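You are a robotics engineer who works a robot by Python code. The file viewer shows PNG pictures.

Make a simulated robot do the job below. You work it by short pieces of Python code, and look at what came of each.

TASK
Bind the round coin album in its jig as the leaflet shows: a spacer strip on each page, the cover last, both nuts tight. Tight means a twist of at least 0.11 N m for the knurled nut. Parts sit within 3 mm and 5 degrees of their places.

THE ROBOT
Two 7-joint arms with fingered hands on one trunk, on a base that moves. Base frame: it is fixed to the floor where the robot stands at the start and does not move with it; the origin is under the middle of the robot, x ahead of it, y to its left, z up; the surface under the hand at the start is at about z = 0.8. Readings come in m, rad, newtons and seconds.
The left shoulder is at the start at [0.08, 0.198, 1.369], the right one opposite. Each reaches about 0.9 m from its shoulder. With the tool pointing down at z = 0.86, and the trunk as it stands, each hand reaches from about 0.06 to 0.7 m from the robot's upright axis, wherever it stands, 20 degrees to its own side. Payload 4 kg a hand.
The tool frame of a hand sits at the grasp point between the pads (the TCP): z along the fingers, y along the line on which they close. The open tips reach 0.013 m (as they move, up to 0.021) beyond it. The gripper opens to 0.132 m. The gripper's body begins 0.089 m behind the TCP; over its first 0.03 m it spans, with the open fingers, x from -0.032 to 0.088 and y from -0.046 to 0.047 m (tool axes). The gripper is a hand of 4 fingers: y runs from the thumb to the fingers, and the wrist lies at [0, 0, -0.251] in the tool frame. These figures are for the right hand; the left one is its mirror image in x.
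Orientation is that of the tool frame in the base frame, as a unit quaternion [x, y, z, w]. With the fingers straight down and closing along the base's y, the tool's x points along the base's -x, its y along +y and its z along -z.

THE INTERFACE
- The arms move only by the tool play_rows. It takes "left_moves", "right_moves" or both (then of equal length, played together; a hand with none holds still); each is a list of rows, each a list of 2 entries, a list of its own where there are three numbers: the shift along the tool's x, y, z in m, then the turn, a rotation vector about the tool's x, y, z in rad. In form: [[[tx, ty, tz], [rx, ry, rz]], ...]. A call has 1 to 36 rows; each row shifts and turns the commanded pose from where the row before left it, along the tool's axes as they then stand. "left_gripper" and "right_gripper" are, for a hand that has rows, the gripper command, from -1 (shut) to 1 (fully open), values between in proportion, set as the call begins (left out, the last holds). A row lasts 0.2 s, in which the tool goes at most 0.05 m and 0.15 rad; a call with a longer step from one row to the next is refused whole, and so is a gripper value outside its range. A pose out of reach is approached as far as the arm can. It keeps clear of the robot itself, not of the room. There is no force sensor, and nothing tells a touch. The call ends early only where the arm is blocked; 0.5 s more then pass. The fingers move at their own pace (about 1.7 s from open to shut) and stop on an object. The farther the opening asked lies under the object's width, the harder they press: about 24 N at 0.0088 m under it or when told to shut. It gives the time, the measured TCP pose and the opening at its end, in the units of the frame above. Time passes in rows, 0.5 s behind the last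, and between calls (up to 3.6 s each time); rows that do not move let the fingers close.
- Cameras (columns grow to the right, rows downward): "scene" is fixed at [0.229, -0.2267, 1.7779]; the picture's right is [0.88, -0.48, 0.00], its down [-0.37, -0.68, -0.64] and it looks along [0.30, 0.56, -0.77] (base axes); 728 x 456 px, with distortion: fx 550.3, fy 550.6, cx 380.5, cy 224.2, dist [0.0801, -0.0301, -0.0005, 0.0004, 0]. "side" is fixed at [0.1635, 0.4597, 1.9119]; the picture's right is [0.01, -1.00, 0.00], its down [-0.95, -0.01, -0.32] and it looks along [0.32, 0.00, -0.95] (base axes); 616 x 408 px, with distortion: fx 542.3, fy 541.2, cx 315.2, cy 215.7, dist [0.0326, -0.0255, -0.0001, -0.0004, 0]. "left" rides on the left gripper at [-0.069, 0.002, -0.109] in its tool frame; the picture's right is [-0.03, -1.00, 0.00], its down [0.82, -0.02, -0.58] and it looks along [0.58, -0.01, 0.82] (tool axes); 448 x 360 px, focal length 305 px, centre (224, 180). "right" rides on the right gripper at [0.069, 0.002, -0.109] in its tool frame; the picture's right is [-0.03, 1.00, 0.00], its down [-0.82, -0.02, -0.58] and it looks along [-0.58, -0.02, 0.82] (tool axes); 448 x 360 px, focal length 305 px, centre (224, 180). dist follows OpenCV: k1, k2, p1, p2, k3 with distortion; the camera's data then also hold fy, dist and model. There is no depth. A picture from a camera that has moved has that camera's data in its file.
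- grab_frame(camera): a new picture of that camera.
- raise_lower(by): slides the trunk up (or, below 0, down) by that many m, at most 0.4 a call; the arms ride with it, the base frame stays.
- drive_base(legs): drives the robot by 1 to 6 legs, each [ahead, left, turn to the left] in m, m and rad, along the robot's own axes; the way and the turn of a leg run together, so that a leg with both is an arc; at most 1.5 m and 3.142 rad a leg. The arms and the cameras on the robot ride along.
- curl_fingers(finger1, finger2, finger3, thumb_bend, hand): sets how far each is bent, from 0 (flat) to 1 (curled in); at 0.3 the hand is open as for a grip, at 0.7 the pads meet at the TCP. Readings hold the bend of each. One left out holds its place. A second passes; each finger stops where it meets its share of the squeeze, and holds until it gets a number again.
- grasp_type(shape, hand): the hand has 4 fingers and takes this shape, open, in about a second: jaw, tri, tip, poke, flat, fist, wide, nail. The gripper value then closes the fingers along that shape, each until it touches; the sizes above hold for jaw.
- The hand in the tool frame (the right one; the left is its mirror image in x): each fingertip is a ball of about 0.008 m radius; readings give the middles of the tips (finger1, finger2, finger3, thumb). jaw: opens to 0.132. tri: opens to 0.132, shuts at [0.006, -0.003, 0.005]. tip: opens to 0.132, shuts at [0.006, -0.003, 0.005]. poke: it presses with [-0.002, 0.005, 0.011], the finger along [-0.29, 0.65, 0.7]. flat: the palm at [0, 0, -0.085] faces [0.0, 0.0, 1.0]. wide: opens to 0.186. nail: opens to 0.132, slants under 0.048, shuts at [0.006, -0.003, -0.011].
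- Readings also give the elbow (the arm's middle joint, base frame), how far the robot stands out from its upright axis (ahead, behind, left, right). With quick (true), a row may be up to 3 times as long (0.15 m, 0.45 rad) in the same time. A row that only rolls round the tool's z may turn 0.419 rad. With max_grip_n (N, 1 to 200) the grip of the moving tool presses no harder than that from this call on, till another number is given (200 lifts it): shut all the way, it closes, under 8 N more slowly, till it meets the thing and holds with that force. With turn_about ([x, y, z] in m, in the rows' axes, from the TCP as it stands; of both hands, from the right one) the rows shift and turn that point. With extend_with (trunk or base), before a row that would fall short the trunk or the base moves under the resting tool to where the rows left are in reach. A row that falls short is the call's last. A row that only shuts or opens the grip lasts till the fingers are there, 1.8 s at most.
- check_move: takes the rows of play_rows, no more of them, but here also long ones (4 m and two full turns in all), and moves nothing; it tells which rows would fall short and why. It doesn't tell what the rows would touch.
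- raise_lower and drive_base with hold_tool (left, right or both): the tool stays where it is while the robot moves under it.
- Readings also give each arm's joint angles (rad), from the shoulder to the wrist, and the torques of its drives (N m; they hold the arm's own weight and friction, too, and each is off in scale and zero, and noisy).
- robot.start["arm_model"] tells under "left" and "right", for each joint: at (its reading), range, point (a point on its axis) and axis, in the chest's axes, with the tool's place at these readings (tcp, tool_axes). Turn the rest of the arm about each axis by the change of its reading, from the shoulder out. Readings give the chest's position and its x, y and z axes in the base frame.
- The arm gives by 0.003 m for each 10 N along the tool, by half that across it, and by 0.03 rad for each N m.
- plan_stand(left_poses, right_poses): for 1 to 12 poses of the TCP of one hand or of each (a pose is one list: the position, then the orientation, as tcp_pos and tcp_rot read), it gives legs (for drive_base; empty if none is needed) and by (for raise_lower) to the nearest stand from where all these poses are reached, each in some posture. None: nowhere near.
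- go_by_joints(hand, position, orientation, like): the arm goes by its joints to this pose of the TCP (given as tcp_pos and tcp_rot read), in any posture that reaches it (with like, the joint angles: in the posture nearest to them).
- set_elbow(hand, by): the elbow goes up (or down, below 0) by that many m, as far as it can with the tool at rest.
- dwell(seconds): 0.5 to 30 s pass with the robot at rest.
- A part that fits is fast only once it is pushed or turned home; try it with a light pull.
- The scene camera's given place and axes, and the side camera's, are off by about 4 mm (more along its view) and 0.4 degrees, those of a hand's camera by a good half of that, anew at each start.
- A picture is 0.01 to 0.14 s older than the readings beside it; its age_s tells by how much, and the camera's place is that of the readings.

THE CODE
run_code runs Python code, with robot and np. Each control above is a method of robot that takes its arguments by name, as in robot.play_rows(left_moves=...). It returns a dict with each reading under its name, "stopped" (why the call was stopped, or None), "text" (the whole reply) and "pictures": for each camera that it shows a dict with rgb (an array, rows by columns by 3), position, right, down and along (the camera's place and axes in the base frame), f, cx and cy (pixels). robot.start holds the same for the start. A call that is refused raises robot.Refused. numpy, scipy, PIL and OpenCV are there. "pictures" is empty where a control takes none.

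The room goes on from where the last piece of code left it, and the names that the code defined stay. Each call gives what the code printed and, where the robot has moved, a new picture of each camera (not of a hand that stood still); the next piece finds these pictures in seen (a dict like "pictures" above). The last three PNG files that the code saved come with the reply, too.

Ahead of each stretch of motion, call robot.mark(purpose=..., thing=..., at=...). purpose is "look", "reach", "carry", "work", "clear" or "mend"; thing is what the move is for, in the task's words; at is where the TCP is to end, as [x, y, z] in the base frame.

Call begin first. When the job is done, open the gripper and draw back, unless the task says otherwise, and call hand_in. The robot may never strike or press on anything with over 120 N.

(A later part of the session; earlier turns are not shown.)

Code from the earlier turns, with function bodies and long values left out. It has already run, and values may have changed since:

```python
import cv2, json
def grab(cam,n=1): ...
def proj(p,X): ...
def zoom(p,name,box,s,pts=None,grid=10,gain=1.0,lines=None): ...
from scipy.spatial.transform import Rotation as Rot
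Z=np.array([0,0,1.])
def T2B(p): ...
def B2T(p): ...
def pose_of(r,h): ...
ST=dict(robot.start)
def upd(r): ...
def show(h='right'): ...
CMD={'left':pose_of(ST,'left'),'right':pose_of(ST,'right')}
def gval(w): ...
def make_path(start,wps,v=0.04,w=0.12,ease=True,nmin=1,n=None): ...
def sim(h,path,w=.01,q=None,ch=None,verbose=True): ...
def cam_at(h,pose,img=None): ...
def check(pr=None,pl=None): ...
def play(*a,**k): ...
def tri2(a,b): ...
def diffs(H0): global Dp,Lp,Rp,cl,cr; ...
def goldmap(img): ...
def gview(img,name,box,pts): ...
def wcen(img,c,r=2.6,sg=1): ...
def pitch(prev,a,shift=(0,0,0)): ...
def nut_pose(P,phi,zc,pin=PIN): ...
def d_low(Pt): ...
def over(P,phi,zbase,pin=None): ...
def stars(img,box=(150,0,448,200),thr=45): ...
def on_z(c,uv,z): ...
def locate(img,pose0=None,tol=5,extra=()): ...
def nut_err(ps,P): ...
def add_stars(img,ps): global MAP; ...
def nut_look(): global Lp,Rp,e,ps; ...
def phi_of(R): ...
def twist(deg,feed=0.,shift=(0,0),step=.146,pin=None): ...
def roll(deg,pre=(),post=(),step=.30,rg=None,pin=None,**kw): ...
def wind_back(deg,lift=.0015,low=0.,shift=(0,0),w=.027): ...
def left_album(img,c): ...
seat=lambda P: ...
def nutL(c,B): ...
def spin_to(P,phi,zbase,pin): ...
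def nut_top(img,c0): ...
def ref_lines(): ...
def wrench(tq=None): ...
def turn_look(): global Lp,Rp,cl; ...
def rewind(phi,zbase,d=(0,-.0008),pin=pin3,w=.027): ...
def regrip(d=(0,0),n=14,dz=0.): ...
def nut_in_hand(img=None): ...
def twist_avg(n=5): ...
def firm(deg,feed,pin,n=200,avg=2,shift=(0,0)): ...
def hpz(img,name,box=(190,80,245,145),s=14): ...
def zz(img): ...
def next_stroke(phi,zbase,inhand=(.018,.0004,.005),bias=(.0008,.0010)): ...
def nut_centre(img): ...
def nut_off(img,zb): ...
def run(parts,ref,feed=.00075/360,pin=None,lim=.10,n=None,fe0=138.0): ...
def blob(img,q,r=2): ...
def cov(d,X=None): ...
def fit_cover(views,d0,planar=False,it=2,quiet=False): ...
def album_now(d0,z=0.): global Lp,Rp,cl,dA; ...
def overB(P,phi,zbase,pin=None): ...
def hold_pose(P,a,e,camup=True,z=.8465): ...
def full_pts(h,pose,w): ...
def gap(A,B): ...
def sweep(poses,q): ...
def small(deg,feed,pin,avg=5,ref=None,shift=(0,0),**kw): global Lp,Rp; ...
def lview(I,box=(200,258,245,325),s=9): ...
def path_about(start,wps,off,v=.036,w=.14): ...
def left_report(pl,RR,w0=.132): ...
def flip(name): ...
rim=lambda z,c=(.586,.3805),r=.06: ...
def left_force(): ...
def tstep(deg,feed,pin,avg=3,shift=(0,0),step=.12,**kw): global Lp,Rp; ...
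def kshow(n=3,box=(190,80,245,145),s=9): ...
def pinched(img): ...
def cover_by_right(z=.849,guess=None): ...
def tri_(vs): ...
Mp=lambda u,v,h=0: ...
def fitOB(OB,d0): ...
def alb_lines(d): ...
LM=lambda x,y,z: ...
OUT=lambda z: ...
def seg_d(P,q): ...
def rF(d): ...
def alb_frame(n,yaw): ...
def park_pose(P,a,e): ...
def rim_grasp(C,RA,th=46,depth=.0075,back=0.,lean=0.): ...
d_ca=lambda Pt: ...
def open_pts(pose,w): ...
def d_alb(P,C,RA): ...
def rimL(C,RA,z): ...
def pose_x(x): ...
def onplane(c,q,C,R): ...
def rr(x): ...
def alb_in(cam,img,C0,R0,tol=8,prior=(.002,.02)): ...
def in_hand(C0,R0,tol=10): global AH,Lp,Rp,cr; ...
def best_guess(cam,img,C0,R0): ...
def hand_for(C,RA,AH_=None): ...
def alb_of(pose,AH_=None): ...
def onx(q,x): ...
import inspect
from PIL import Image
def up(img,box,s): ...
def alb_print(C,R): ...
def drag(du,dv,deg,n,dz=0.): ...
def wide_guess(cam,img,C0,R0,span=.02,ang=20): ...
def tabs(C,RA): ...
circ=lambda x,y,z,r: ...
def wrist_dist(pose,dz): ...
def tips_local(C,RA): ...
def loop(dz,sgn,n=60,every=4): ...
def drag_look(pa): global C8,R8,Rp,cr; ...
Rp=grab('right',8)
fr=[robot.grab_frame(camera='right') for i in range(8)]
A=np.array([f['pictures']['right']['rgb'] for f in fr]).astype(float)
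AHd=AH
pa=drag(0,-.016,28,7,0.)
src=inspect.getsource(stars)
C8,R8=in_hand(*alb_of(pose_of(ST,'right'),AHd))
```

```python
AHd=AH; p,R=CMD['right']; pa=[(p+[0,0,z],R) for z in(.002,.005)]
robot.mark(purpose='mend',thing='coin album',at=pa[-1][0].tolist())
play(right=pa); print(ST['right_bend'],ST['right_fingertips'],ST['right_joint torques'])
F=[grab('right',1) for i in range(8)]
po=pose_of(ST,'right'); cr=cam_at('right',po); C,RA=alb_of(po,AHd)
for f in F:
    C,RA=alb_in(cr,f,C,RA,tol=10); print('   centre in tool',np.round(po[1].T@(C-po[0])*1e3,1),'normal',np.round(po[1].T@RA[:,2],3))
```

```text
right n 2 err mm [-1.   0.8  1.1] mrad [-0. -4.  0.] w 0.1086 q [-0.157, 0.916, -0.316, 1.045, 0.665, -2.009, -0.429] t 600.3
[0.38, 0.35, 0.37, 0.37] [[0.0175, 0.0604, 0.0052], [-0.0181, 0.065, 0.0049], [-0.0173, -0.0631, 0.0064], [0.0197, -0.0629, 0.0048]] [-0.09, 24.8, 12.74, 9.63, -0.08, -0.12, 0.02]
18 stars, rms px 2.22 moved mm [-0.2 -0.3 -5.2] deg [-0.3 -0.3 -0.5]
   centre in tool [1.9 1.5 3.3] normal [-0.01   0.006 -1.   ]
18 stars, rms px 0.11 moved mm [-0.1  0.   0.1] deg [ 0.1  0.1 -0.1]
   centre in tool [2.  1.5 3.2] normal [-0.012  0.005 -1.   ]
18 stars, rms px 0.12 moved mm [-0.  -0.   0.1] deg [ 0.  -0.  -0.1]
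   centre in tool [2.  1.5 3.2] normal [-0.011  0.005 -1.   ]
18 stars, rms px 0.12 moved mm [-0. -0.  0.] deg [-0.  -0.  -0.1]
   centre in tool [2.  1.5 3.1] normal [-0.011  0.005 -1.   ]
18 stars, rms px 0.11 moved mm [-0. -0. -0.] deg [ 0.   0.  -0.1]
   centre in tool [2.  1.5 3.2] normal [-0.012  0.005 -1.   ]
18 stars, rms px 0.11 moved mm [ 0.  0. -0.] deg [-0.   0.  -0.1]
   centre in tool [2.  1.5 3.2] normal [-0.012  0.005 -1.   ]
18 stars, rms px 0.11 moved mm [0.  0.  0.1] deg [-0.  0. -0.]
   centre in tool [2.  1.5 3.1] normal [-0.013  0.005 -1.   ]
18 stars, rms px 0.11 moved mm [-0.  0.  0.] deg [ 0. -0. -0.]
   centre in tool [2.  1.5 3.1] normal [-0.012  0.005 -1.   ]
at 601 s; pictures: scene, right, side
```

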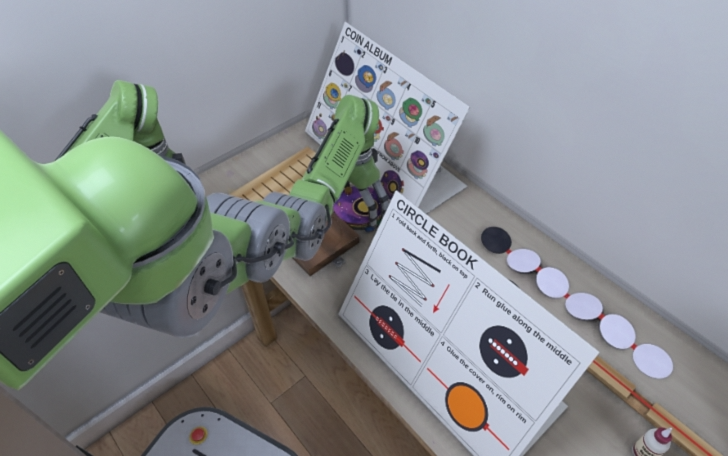

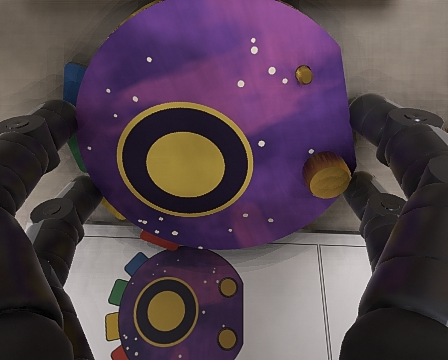

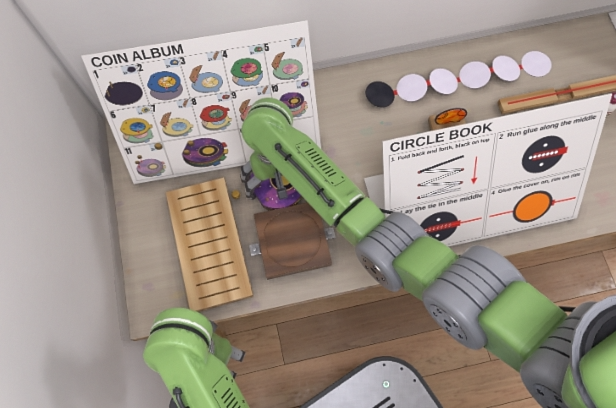

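```python
CA=C.copy(); RA_=RA.copy(); alb_print(CA,RA_)
x=B2T(RA_[:,0]); yw=np.degrees(np.arctan2(x[1],x[0])); RAl=alb_frame(Z,yw)
pm,Rm=pose_of(ST,'right'); off=CMD['right'][0]-pm
G=rim_grasp(CA,RAl,43,.0112); G=(G[0]+off,G[1]); p,R=CMD['right']
mid=(np.r_[G[0][:2],p[2]],G[1])
pa=[(p,R),(p,R)]+make_path((p,R),[mid],w=.13)+[(mid[0]+(G[0]-mid[0])*k,G[1]) for k in(.3,.7,1)]
print(len(pa),np.round(B2T(G[0]),4),phi_of(G[1]))
if check(pa):
    robot.mark(purpose='mend',thing='coin album',at=G[0].tolist())
    play(right=pa,rg=gval(.126),max_grip_n=200); print(ST['right_bend'],ST['right_fingertips'],ST['right_joint torques'])
    C8,R8=in_hand(CA,RA_); alb_print(C8,R8); tips_local(C8,R8)
    zoom(Rp,'a.png',(0,0,448,360),3,grid=0,gain=1.5)
```

```text
album centre [0.7173 0.3846 0.8248] yaw 21.2 normal [0.008 0.006 1.   ]
10 [0.7183 0.3838 0.8175] -25.837831839618733
every row is in reach
right n 10 err mm [-1.7  0.8  0.5] mrad [-1. -2. -2.] w 0.1257 q [-0.161, 0.92, -0.319, 1.012, 0.644, -1.969, 0.031] t 607.9
[0.32, 0.32, 0.32, 0.32] [[0.0177, 0.0712, 0.0048], [-0.0185, 0.0709, 0.005], [-0.0187, -0.0711, 0.0058], [0.0191, -0.072, 0.005]] [0.05, 24.43, 11.74, 10.09, -0.22, -0.09, 0.09]
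18 stars, rms px 0.09 moved mm [-0.4  0.3 -0.4] deg [ 0.4 -0.1 -0.7]
tips: radius, angle, depth [[73.1, 57.7, -11.2], [73.0, 29.0, -11.0], [73.8, -121.8, -12.1], [74.8, -151.2, -11.7]]
centre in tool [-0.2  0.3 -6.4] normal [-0.009  0.002 -1.   ] x [-0.69   0.724  0.007]
album centre [0.7169 0.3848 0.8244] yaw 20.5 normal [ 0.007 -0.001  1.   ]
[[39.1, 61.8, -11.2], [63.9, 35.4, -11.0], [-38.8, -62.7, -12.1], [-65.5, -36.0, -11.7]]
at 608 s; pictures: scene, right, side, a.png
```

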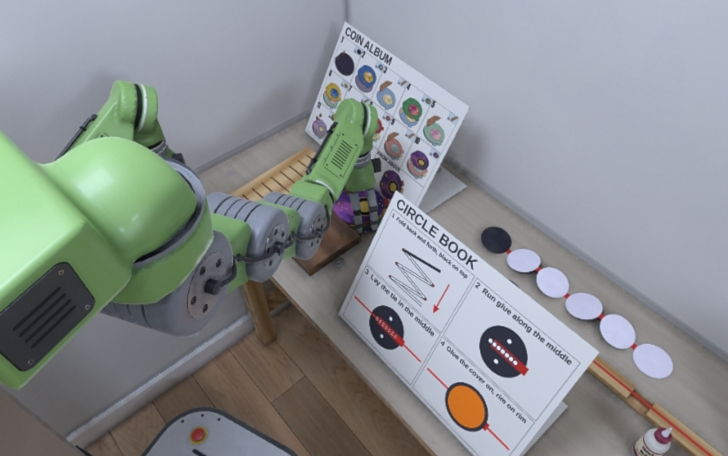

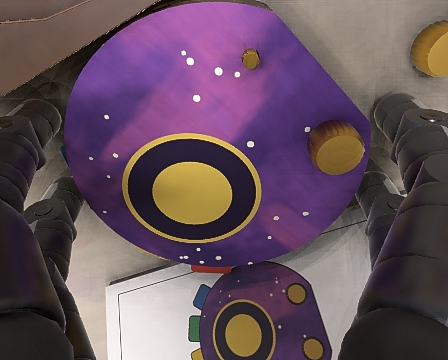

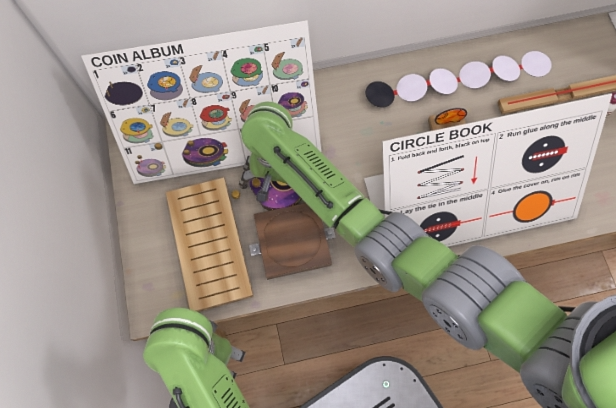

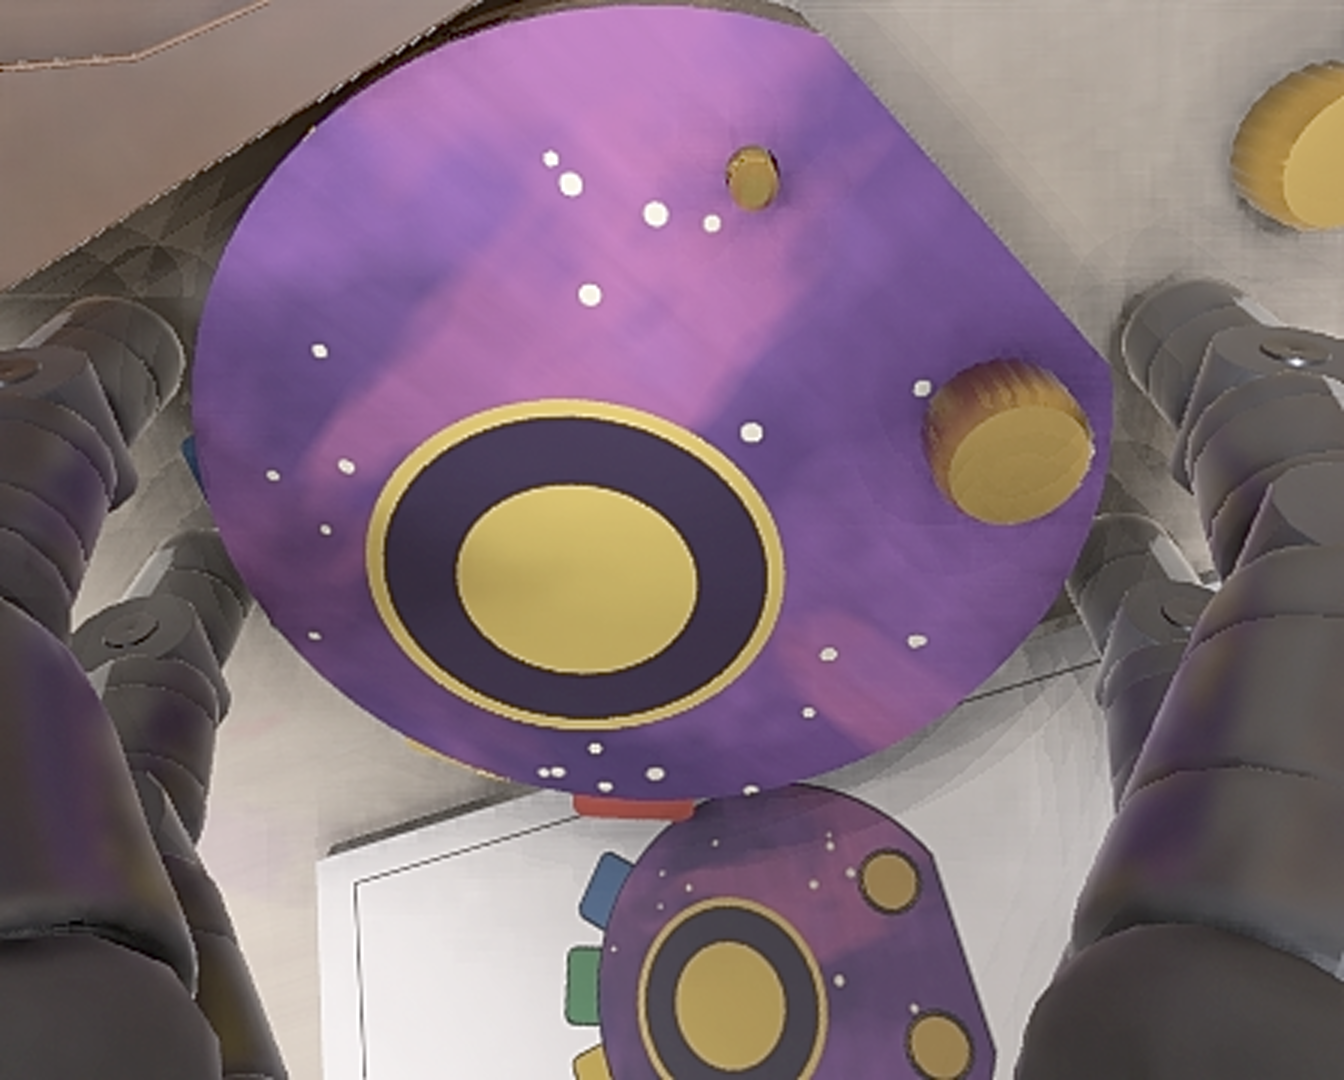

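```python
AHd=AH
pa=drag(.0003,0,-2.5,1,.0005); pa=pa+[pa[-1]]*3
robot.mark(purpose='mend',thing='coin album',at=pa[-1][0].tolist())
play(right=pa,rg=-1,max_grip_n=200); print(ST['right_bend'],ST['right_fingertips'],ST['right_joint torques'])
def watch(n,C,RA):
    F=[grab('right',1) for i in range(n)]; po=pose_of(ST,'right'); cr=cam_at('right',po); out=[]
    import io,contextlib
    for f in F:
        with contextlib.redirect_stdout(io.StringIO()):
            for k in range(2): C,RA=alb_in(cr,f,C,RA,tol=10 if k==0 else 4)
        x=po[1].T@RA[:,0]; out.append(np.r_[po[1].T@(C-po[0])*1e3,np.degrees((po[1].T@RA[:,2])[:2]),np.degrees(np.arctan2(x[1],-x[0]))])
    print('centre in tool xyz, tilt x y, yaw'); print(np.round(out,1)); return C,RA,np.array(out),F[-1]
C8,R8,o,Rp=watch(4,C8,R8); l=tips_local(C8,R8)
if l[:,2].max()<-6 and np.hypot(l[:,0],l[:,1]).min()>62:
    po=pose_of(ST,'right'); AHd=(po[1].T@(C8-po[0]),po[1].T@R8)
    p,R=CMD['right']; pa=[(p+[0,0,z],R) for z in(.002,.005)]
    play(right=pa); print(ST['right_bend'],ST['right_fingertips'],ST['right_joint torques'])
    C,RA=alb_of(pose_of(ST,'right'),AHd); C8,R8,o,Rp=watch(8,C-[0,0,.002],RA); tips_local(C8,R8); alb_print(C8,R8)
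```

```text
right n 4 err mm [1.1 1.3 1.5] mrad [-6.  0.  4.] w 0.1055 q [-0.161, 0.923, -0.318, 1.009, 0.642, -1.972, 0.072] t 609.2
[0.37, 0.38, 0.38, 0.37] [[0.0181, 0.0619, 0.0041], [-0.0175, 0.0608, 0.005], [-0.0185, -0.0609, 0.0047], [0.0196, -0.0637, 0.0043]] [-0.84, 22.97, 11.52, 8.32, 0.24, -0.42, 0.02]
centre in tool xyz, tilt x y, yaw
[[ 3.5  0.6 -4.8 -0.8  0.2 50.9]
 [ 3.5  0.6 -4.2 -0.7  0.3 50.6]
 [ 3.8  1.1 -3.8 -0.9  0.2 50.6]
 [ 3.6  1.7 -4.5 -0.7  0.2 50.4]]
[[37.2, 49.5, -8.7], [59.1, 21.4, -9.1], [-34.0, -57.0, -9.1], [-60.5, -29.4, -9.2]]
at 610 s; pictures: scene, right, side
```

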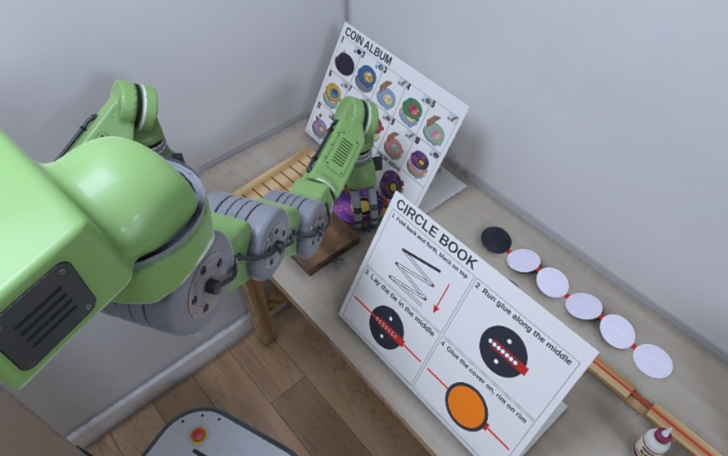

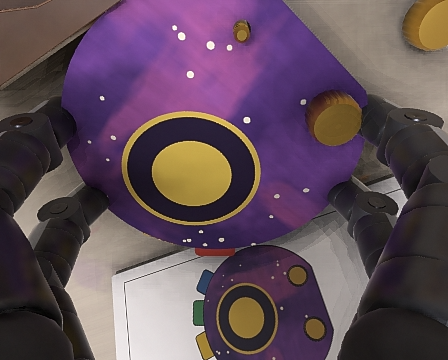

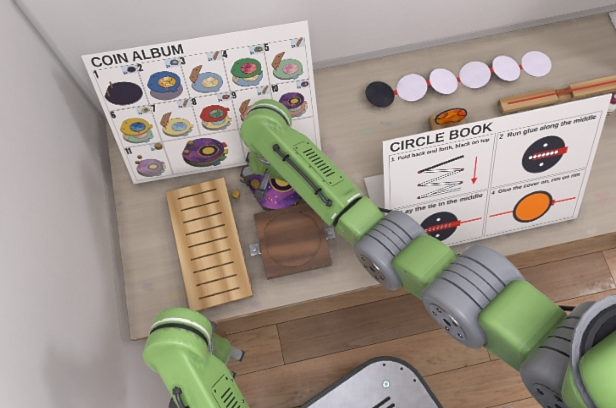

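```python
upd(robot.dwell(seconds=.5)); print(ST['right_bend'],ST['right_fingertips'],ST['right_joint torques'],ST['time']); show()
Rp=grab('right',1); cr=cam_at('right',pose_of(ST,'right')); g=wide_guess(cr,Rp,C8,R8,span=.016,ang=12)
C8,R8,o,Rp=watch(5,*g); l=tips_local(C8,R8); alb_print(C8,R8)
zoom(Rp,'a.png',(0,0,448,360),3,grid=0,gain=1.5,lines=[proj(cr,rimL(C8,R8,0))])
```

```text
[0.37, 0.41, 0.45, 0.43] [[0.0187, 0.063, 0.0036], [-0.0178, 0.0551, 0.0044], [-0.0178, -0.0493, 0.0031], [0.019, -0.0576, 0.0035]] [-4.13, 8.59, 2.32, 0.94, 1.81, -0.42, 0.1] 614.0
right t 614.0 tcp [0.7261 0.3827 0.8265] z [-0.002 -0.01  -1.   ] x [-0.879  0.477 -0.003] w 0.0908 q [-0.157, 0.951, -0.316, 0.981, 0.644, -1.983, 0.079]
centre in tool xyz, tilt x y, yaw
[[11.1  3.  -0.9  1.7 -0.7 46.1]
 [11.2  3.  -0.8  1.8 -0.7 46.1]
 [11.1  3.  -0.9  1.6 -0.8 46.2]
 [11.1  3.1 -0.9  1.6 -0.8 46.1]
 [11.2  3.  -1.   1.3 -0.6 46. ]]
[[37.8, 47.1, -5.1], [57.5, 15.4, -6.7], [-17.6, -57.1, -4.2], [-49.1, -36.4, -3.7]]
album centre [0.7177 0.3907 0.8275] yaw 17.5 normal [-0.024  0.011  1.   ]
at 616 s; pictures: scene, right, side, a.png
```

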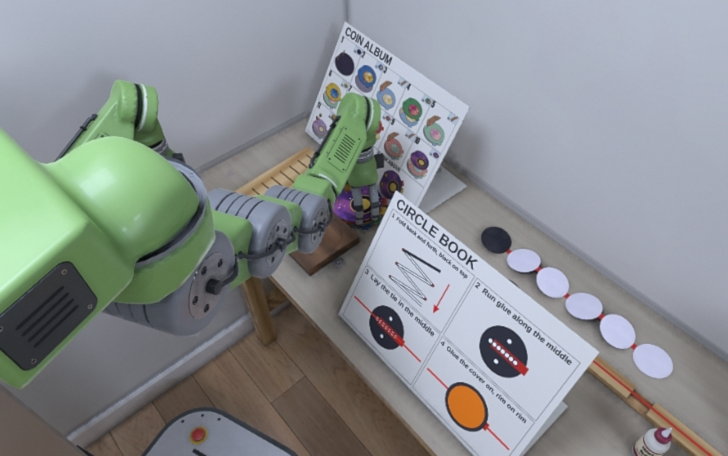

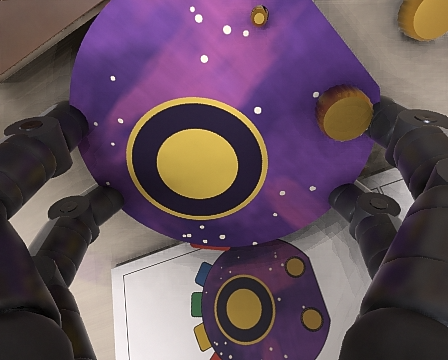

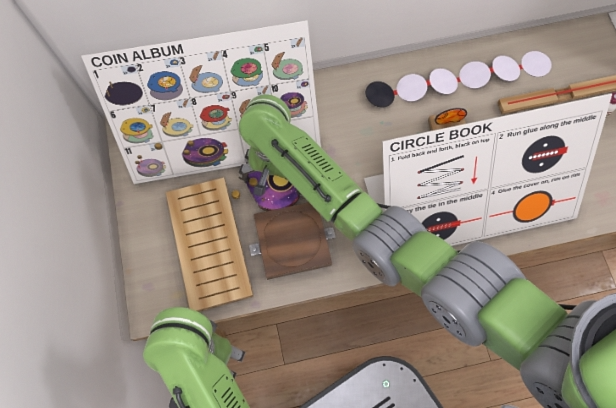

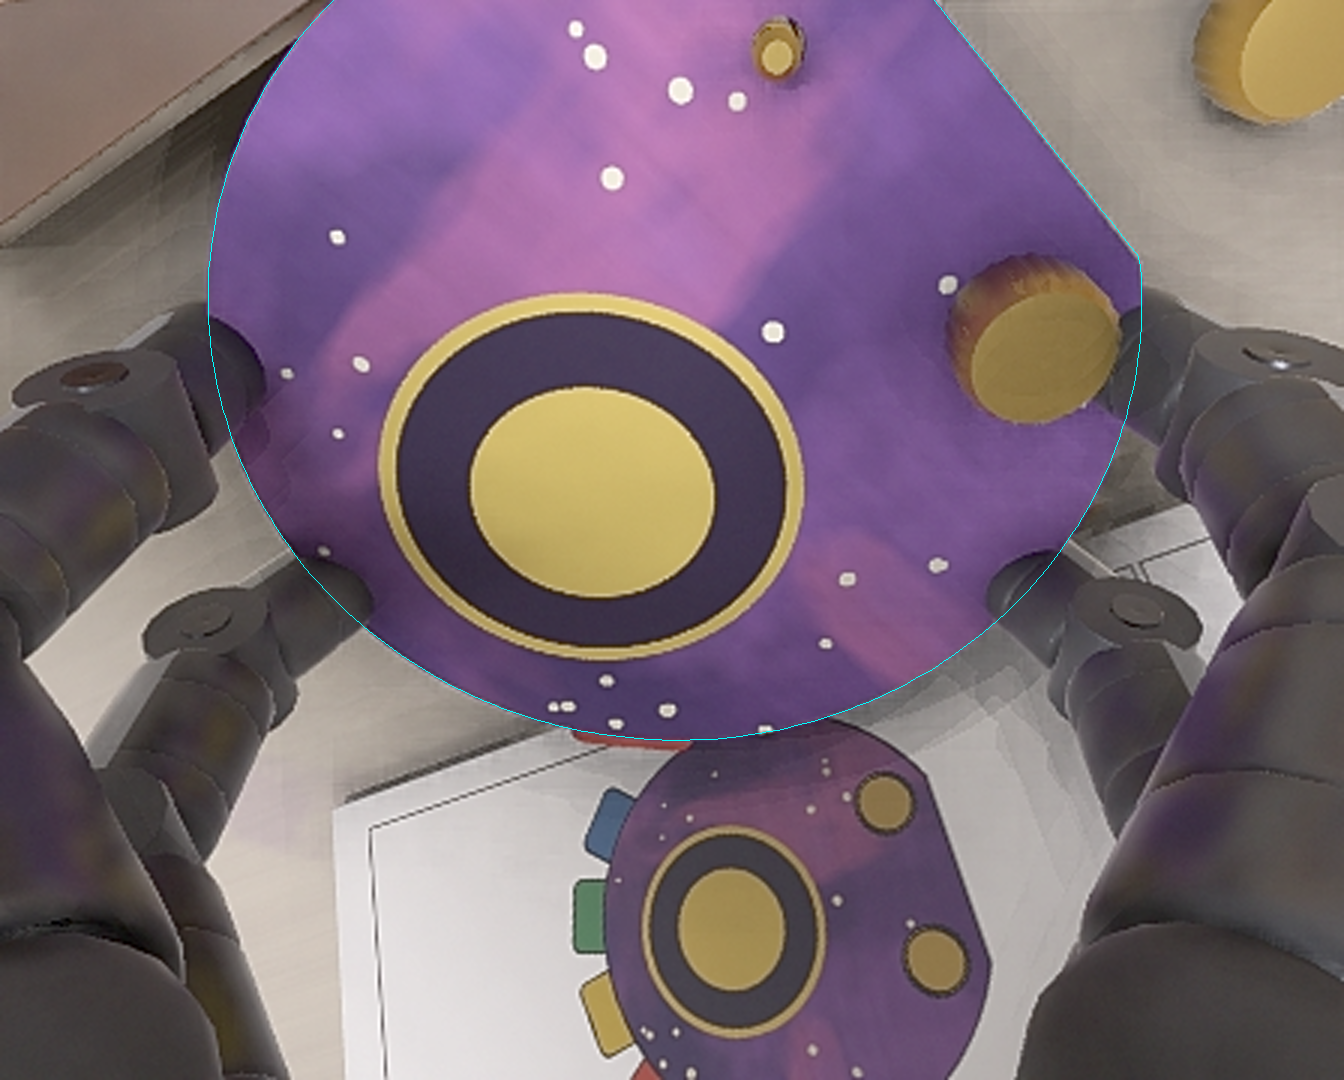

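```python
p,R=CMD['right']; tgt=np.r_[C8[:2]+off[:2],p[2]+.005]
pa=[(p+(tgt-p)*k,R) for k in(.3,.6,.9,1,1)]
robot.mark(purpose='mend',thing='coin album',at=tgt.tolist())
play(right=pa,rg=gval(.128),max_grip_n=30); print(ST['right_bend'],ST['right_fingertips'],ST['right_joint torques'])
Rp=grab('right',3); cr=cam_at('right',pose_of(ST,'right')); g=wide_guess(cr,Rp,np.r_[C8[:2],.8245],alb_frame(Z,17.5),span=.012,ang=12)
C8,R8=in_hand(*g); alb_print(C8,R8); tips_local(C8,R8)
zoom(Rp,'a.png',(0,0,448,360),3,grid=0,gain=1.5,lines=[proj(cr,rimL(C8,R8,0))])
```

```text
right n 5 err mm [-0.6  0.6  0.3] mrad [ 1. -3.  2.] w 0.1278 q [-0.169, 0.93, -0.314, 1.004, 0.648, -1.976, 0.084] t 617.2
[0.31, 0.31, 0.31, 0.32] [[0.0181, 0.0717, 0.0044], [-0.0185, 0.0716, 0.0054], [-0.0175, -0.0725, 0.0048], [0.0184, -0.0726, 0.0056]] [-0.07, 23.94, 11.79, 10.05, -0.09, -0.11, 0.09]
18 stars, rms px 0.10 moved mm [ 0.1  0.9 -0.4] deg [0.2 0.6 0. ]
tips: radius, angle, depth [[71.0, 51.8, -5.1], [72.7, 22.3, -5.7], [77.6, -124.7, -5.7], [76.4, -151.7, -6.9]]
centre in tool [ 3.2  2.3 -0.8] normal [-0.012  0.004 -1.   ] x [-0.639  0.769  0.011]
album centre [0.7163 0.394  0.8241] yaw 22.0 normal [ 0.01  -0.003  1.   ]
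[[43.9, 55.8, -5.1], [67.3, 27.6, -5.7], [-44.2, -63.8, -5.7], [-67.2, -36.2, -6.9]]
at 617 s; pictures: scene, right, side, a.png
```

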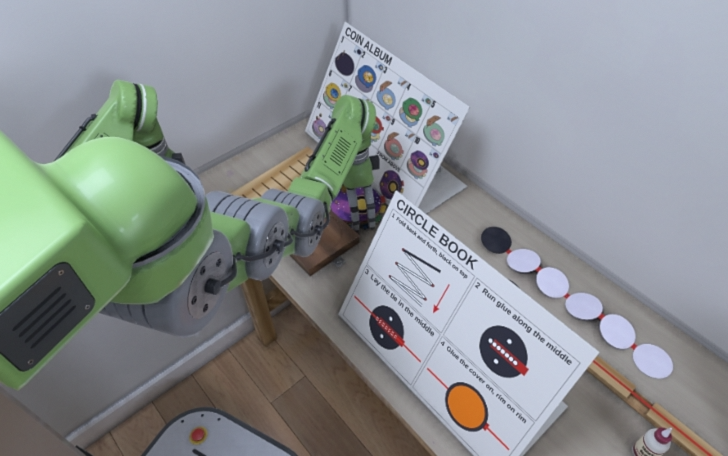

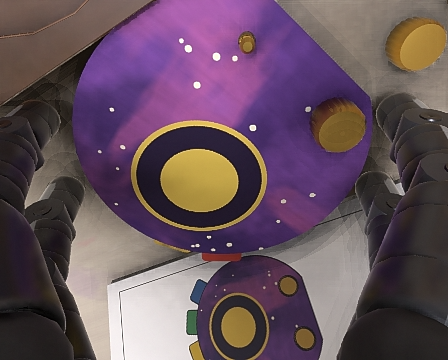

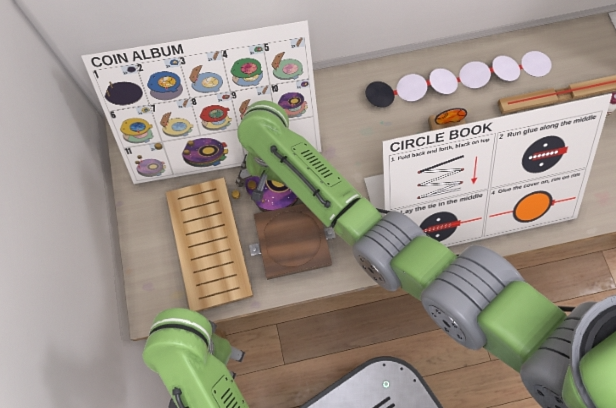

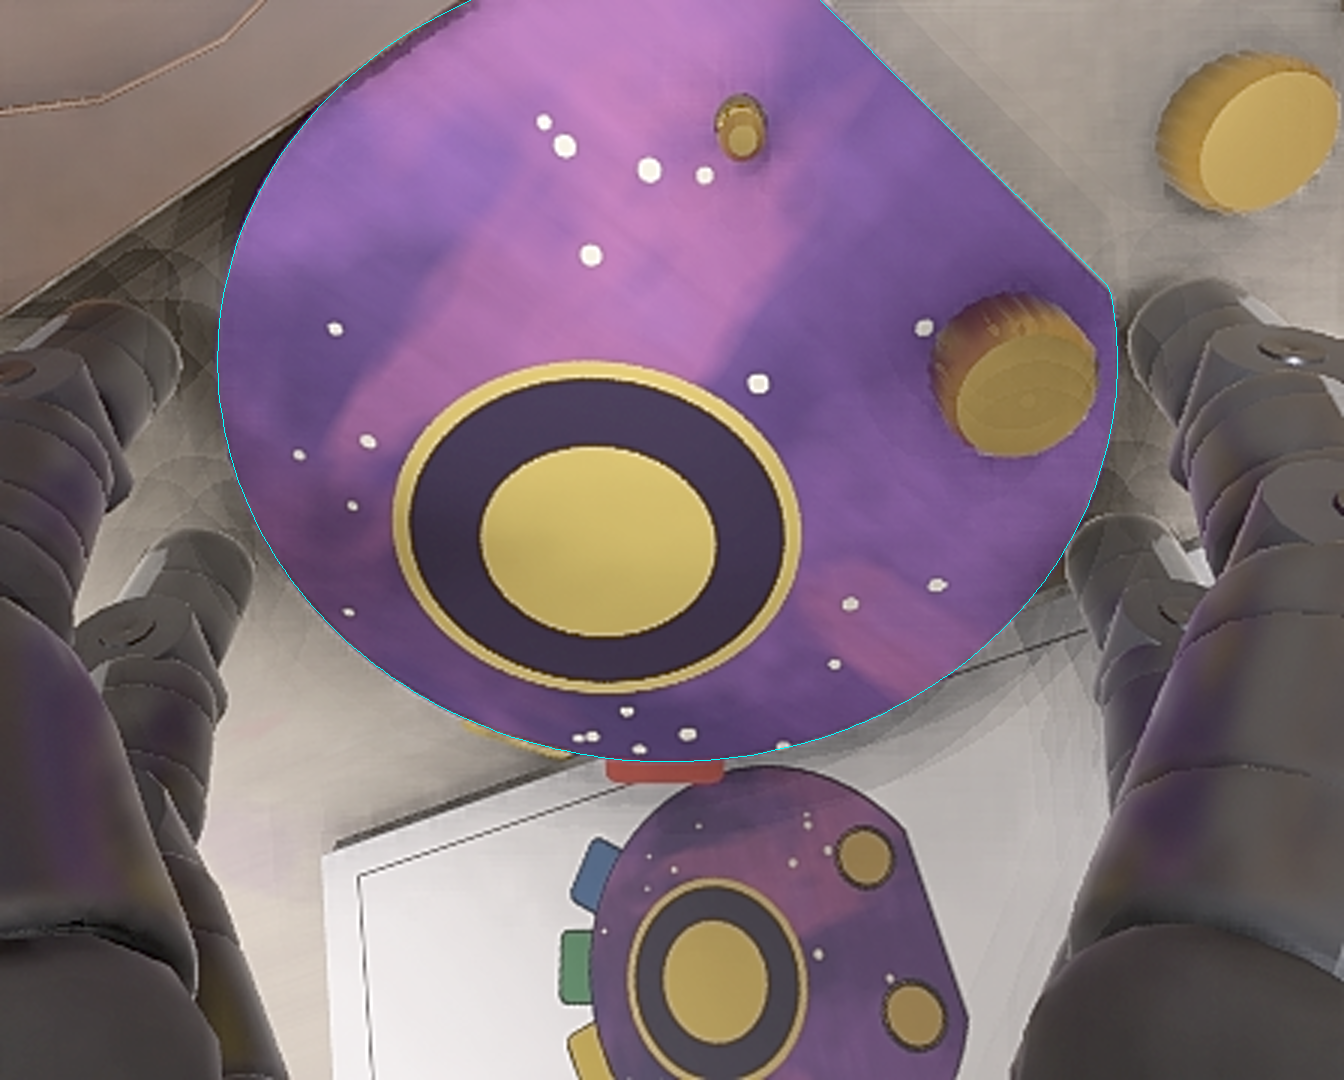

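```python
pm,Rm=pose_of(ST,'right'); p,R=CMD['right']; off=p-pm; dR=R@Rm.T
CA=C8+T2B([.0012,0,0]); RAl=alb_frame(Z,22.0)
G=rim_grasp(CA,RAl,41.5,.0105); G=(G[0]+off,G[1])
pre=[(p+(G[0]-p)*[1,1,.15],G[1]),(p+(G[0]-p)*[1,1,.7],G[1]),G]
POCK=T2B([.5865,.3803,.847]); RPK=alb_frame(Z,-.6)
def carry_path(AHx,start,dzend=.001):
    E=hand_for(POCK,RPK,AHx); E=(E[0]+off,E[1])
    # keep the hand upright: only its yaw and place come from the grip
    xx=E[1][:,0].copy(); xx[2]=0; xx/=np.linalg.norm(xx); Re=np.array([xx,np.cross(-Z,xx),-Z]).T
    E=(POCK+off-Re@AHx[0]+[0,0,dzend],Re); zt=E[0][2]+.0095; s,Rs=start
    rv=Rot.from_matrix(Re@Rs.T).as_rotvec(); out=[(np.r_[s[:2],s[2]+(zt-s[2])*k],Rs) for k in(.3,.75,1.)]
    for k in(.08,.3,.58,.83,.96,1.): out.append((np.r_[(s+(E[0]-s)*k)[:2],zt],Rot.from_rotvec(rv*k).as_matrix()@Rs))
    out+=[(E[0]+[0,0,z],Re) for z in(.0045,.001,0)]
    return out
AHn=(G[1].T@(CA+off-G[0]),G[1].T@RAl); up5=(G[0]+[0,0,.005],G[1])
cp=carry_path(AHn,up5); print(np.round([B2T(a) for a,b in cp],4)); print([round(phi_of(b),1) for a,b in cp])
Q,cl,_=sim('right',pre+[up5]+cp); check(pre+[up5]+cp)
```

```text
[[0.7181 0.3935 0.8318]
 [0.7181 0.3935 0.8446]
 [0.7181 0.3935 0.8517]
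 [0.7076 0.3924 0.8517]
 [0.6788 0.3893 0.8517]
 [0.6421 0.3855 0.8517]
 [0.6093 0.3821 0.8517]
 [0.5923 0.3803 0.8517]
 [0.5871 0.3797 0.8517]
 [0.5871 0.3797 0.8467]
 [0.5871 0.3797 0.8432]
 [0.5871 0.3797 0.8422]]
[np.float64(-26.5), np.float64(-26.5), np.float64(-26.5), np.float64(-28.3), np.float64(-33.3), np.float64(-39.6), np.float64(-45.3), np.float64(-48.2), np.float64(-49.1), np.float64(-49.1), np.float64(-49.1), np.float64(-49.1)]
right rows 16 ik err 0.0002 leaflet clr 0.078 q end [-0.29  0.52 -0.28  1.72  1.03 -2.55  0.95] qmin [-0.29  0.52 -0.32  0.94  0.62 -2.62  0.03] qmax [-0.18  0.96 -0.28  1.73  1.08 -1.92  1.  ]
every row is in reach
at 617 s; pictures: scene, side
```

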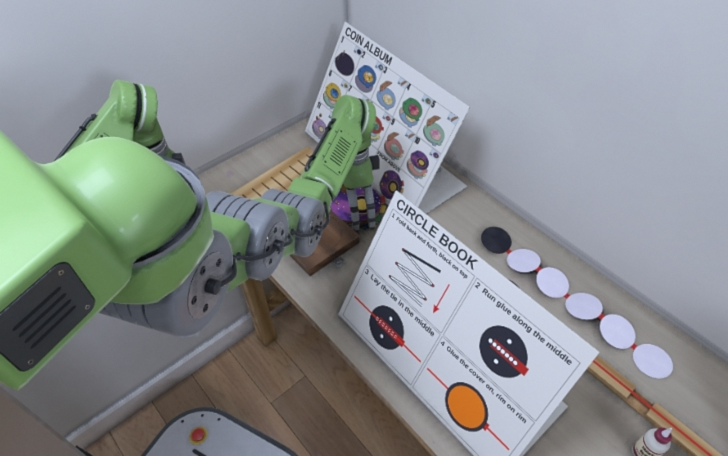

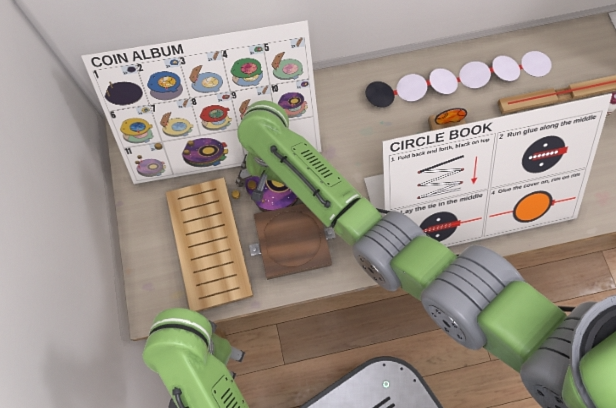

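```python
robot.mark(purpose='mend',thing='coin album',at=G[0].tolist())
play(right=pre)
C8,R8,o,Rp=watch(2,C8,R8); l=tips_local(C8,R8)
assert np.hypot(l[:,0],l[:,1]).min()>69 and -13<l[:,2].mean()<-9
play(right=[G,G],rg=gval(.109)); print(ST['right_bend'],ST['right_fingertips'],ST['right_joint torques'])
C8,R8,o0,Rp=watch(2,C8,R8); l=tips_local(C8,R8); po=pose_of(ST,'right'); AHd=(po[1].T@(C8-po[0]),po[1].T@R8)
play(right=[(G[0]+[0,0,.0025],G[1]),up5]); print(ST['right_bend'],ST['right_fingertips'],ST['right_joint torques'])
C,RA=alb_of(pose_of(ST,'right'),AHd); C8,R8,o1,Rp=watch(4,C-[0,0,.002],RA); tips_local(C8,R8); alb_print(C8,R8)
slip=o1[-1,2]-o0[-1,2]; print('slip',slip)
if slip<2.2 and np.abs(o1[-1,3:5]).max()<2.5 and abs(o1[-1,0])<4:
    po=pose_of(ST,'right'); AHd=(po[1].T@(C8-po[0]),po[1].T@R8); cp=carry_path(AHd,up5)
    robot.mark(purpose='carry',thing='coin album',at=cp[-1][0].tolist())
    play(right=cp); print(ST['right_bend'],ST['right_fingertips'],ST['right_joint torques'])
    C8,R8,o2,Rp=watch(3,*alb_of(pose_of(ST,'right'),AHd)); tips_local(C8,R8); alb_print(C8,R8)
    play(right=[cp[-1]],rg=gval(.117))
else:
    play(right=[G,G],rg=gval(.120))
```

```text
right n 3 err mm [1.5 1.5 1.1] mrad [ 2. -1. -2.] w 0.1275 q [-0.175, 0.944, -0.316, 0.967, 0.632, -1.943, 0.044] t 618.0
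centre in tool xyz, tilt x y, yaw
[[ 1.9 -0.7 -4.8 -0.7  0.2 48.6]
 [ 1.9 -0.7 -4.8 -0.7  0.2 48.6]]
[[43.6, 60.0, -9.2], [67.8, 32.5, -9.8], [-40.9, -62.1, -9.7], [-64.7, -35.3, -10.9]]
right n 2 err mm [ 2.4 -0.1  2.2] mrad [ 3. -3. -4.] w 0.1087 q [-0.175, 0.941, -0.314, 0.974, 0.632, -1.944, 0.045] t 619.3
[0.37, 0.38, 0.39, 0.37] [[0.0186, 0.0627, 0.0045], [-0.0177, 0.0607, 0.0055], [-0.0174, -0.059, 0.0056], [0.0193, -0.0616, 0.006]] [-1.45, 20.5, 9.56, 6.49, 0.7, -0.48, 0.1]
centre in tool xyz, tilt x y, yaw
[[ 5.7  0.7 -3.2 -0.6  1.2 49.2]
 [ 6.4  0.6 -1.9 -0.6  1.3 48.9]]
[[38.9, 50.1, -5.1], [61.3, 21.4, -5.7], [-29.0, -57.1, -8.6], [-55.1, -31.1, -9.5]]
right n 2 err mm [0.6 1.6 0.3] mrad [ 4. -1. -4.] w 0.1059 q [-0.175, 0.937, -0.311, 0.991, 0.646, -1.969, 0.059] t 620.7
[0.36, 0.37, 0.38, 0.38] [[0.0181, 0.0634, 0.0043], [-0.0174, 0.0624, 0.0056], [-0.0174, -0.0592, 0.0047], [0.018, -0.0616, 0.0048]] [-0.78, 20.79, 9.91, 7.96, 0.29, -0.64, -0.04]
centre in tool xyz, tilt x y, yaw
[[ 4.6  2.6 -0.1 -0.4  0.9 49.5]
 [ 4.4  2.7 -0.1 -0.4  0.8 49.6]
 [ 4.3  2.7 -0.2 -0.4  0.7 49.7]
 [ 4.3  2.7 -0.4 -0.4  0.8 49.8]]
[[37.5, 49.8, -4.0], [59.7, 22.0, -5.0], [-33.2, -56.5, -5.8], [-57.9, -31.0, -6.1]]
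album centre [0.7161 0.3994 0.824 ] yaw 23.0 normal [0.011 0.005 1.   ]
slip 1.5253672491213244
right n 2 err mm [-0.2 -0.  -1.1] mrad [ 2. -1. -2.] w 0.1176 q [-0.176, 0.939, -0.314, 0.972, 0.632, -1.944, 0.045] t 622.5
at 623 s; pictures: scene, right, side
```

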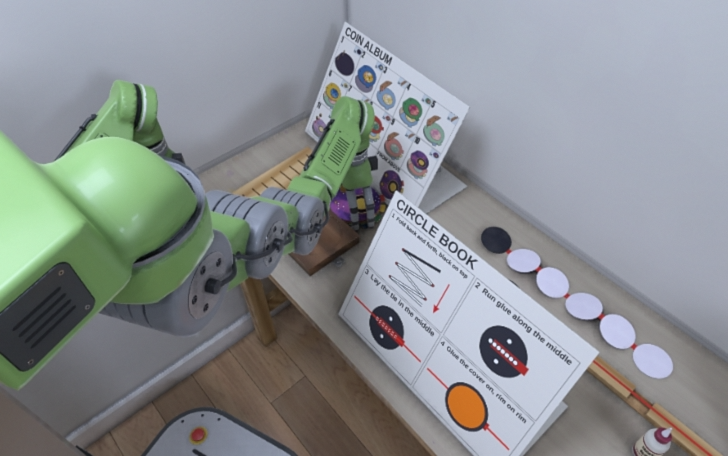

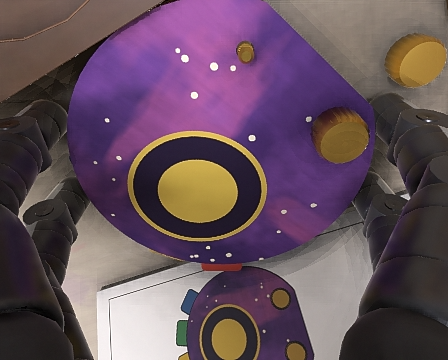

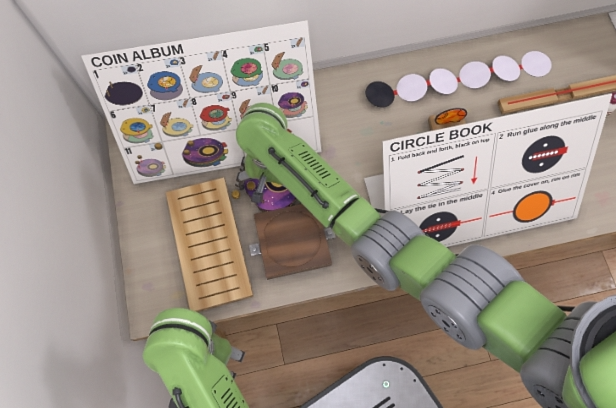

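```python
upd(robot.dwell(seconds=.5)); print(ST['right_bend'],ST['right_fingertips'],ST['right_joint torques'],ST['right_grip_width'])
C8,R8=in_hand(C8+[0,0,0],R8,tol=14); C8,R8=in_hand(C8,R8,tol=4); alb_print(C8,R8); tips_local(C8,R8)
zoom(Rp,'a.png',(0,0,448,360),3,grid=0,gain=1.7,lines=[proj(cr,rimL(C8,R8,0))])
Lp=grab('left',6); zoom(Lp,'b.png',(180,290,340,360),8,grid=10,gain=1.7)
```

```text
[0.34, 0.34, 0.34, 0.34] [[0.0173, 0.0672, 0.0052], [-0.0177, 0.0684, 0.0049], [-0.0179, -0.0687, 0.0042], [0.0182, -0.0674, 0.0053]] [-0.1, 24.74, 12.41, 9.73, -0.07, -0.09, 0.0] 0.1188
17 stars, rms px 0.09 moved mm [ 1.4 -3.9 -0.8] deg [ 0.5 -0.   0.9]
tips: radius, angle, depth [[67.7, 52.9, -10.7], [69.8, 23.4, -10.1], [72.7, -125.0, -10.0], [70.7, -154.2, -11.4]]
centre in tool [ 1.4  1.4 -5.7] normal [-0.01   0.004 -1.   ] x [-0.635  0.772  0.01 ]
18 stars, rms px 0.10 moved mm [-0.  0. -0.] deg [-0. -0. -0.]
tips: radius, angle, depth [[67.7, 52.9, -10.7], [69.8, 23.4, -10.1], [72.7, -125.0, -10.0], [70.7, -154.2, -11.4]]
centre in tool [ 1.4  1.4 -5.7] normal [-0.01   0.004 -1.   ] x [-0.635  0.772  0.01 ]
album centre [0.7175 0.3955 0.8232] yaw 23.9 normal [ 0.01  -0.002  1.   ]
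[[40.9, 54.0, -10.7], [64.0, 27.8, -10.1], [-41.7, -59.5, -10.0], [-63.6, -30.8, -11.4]]
at 623 s; pictures: scene, side, a.png, b.png
```

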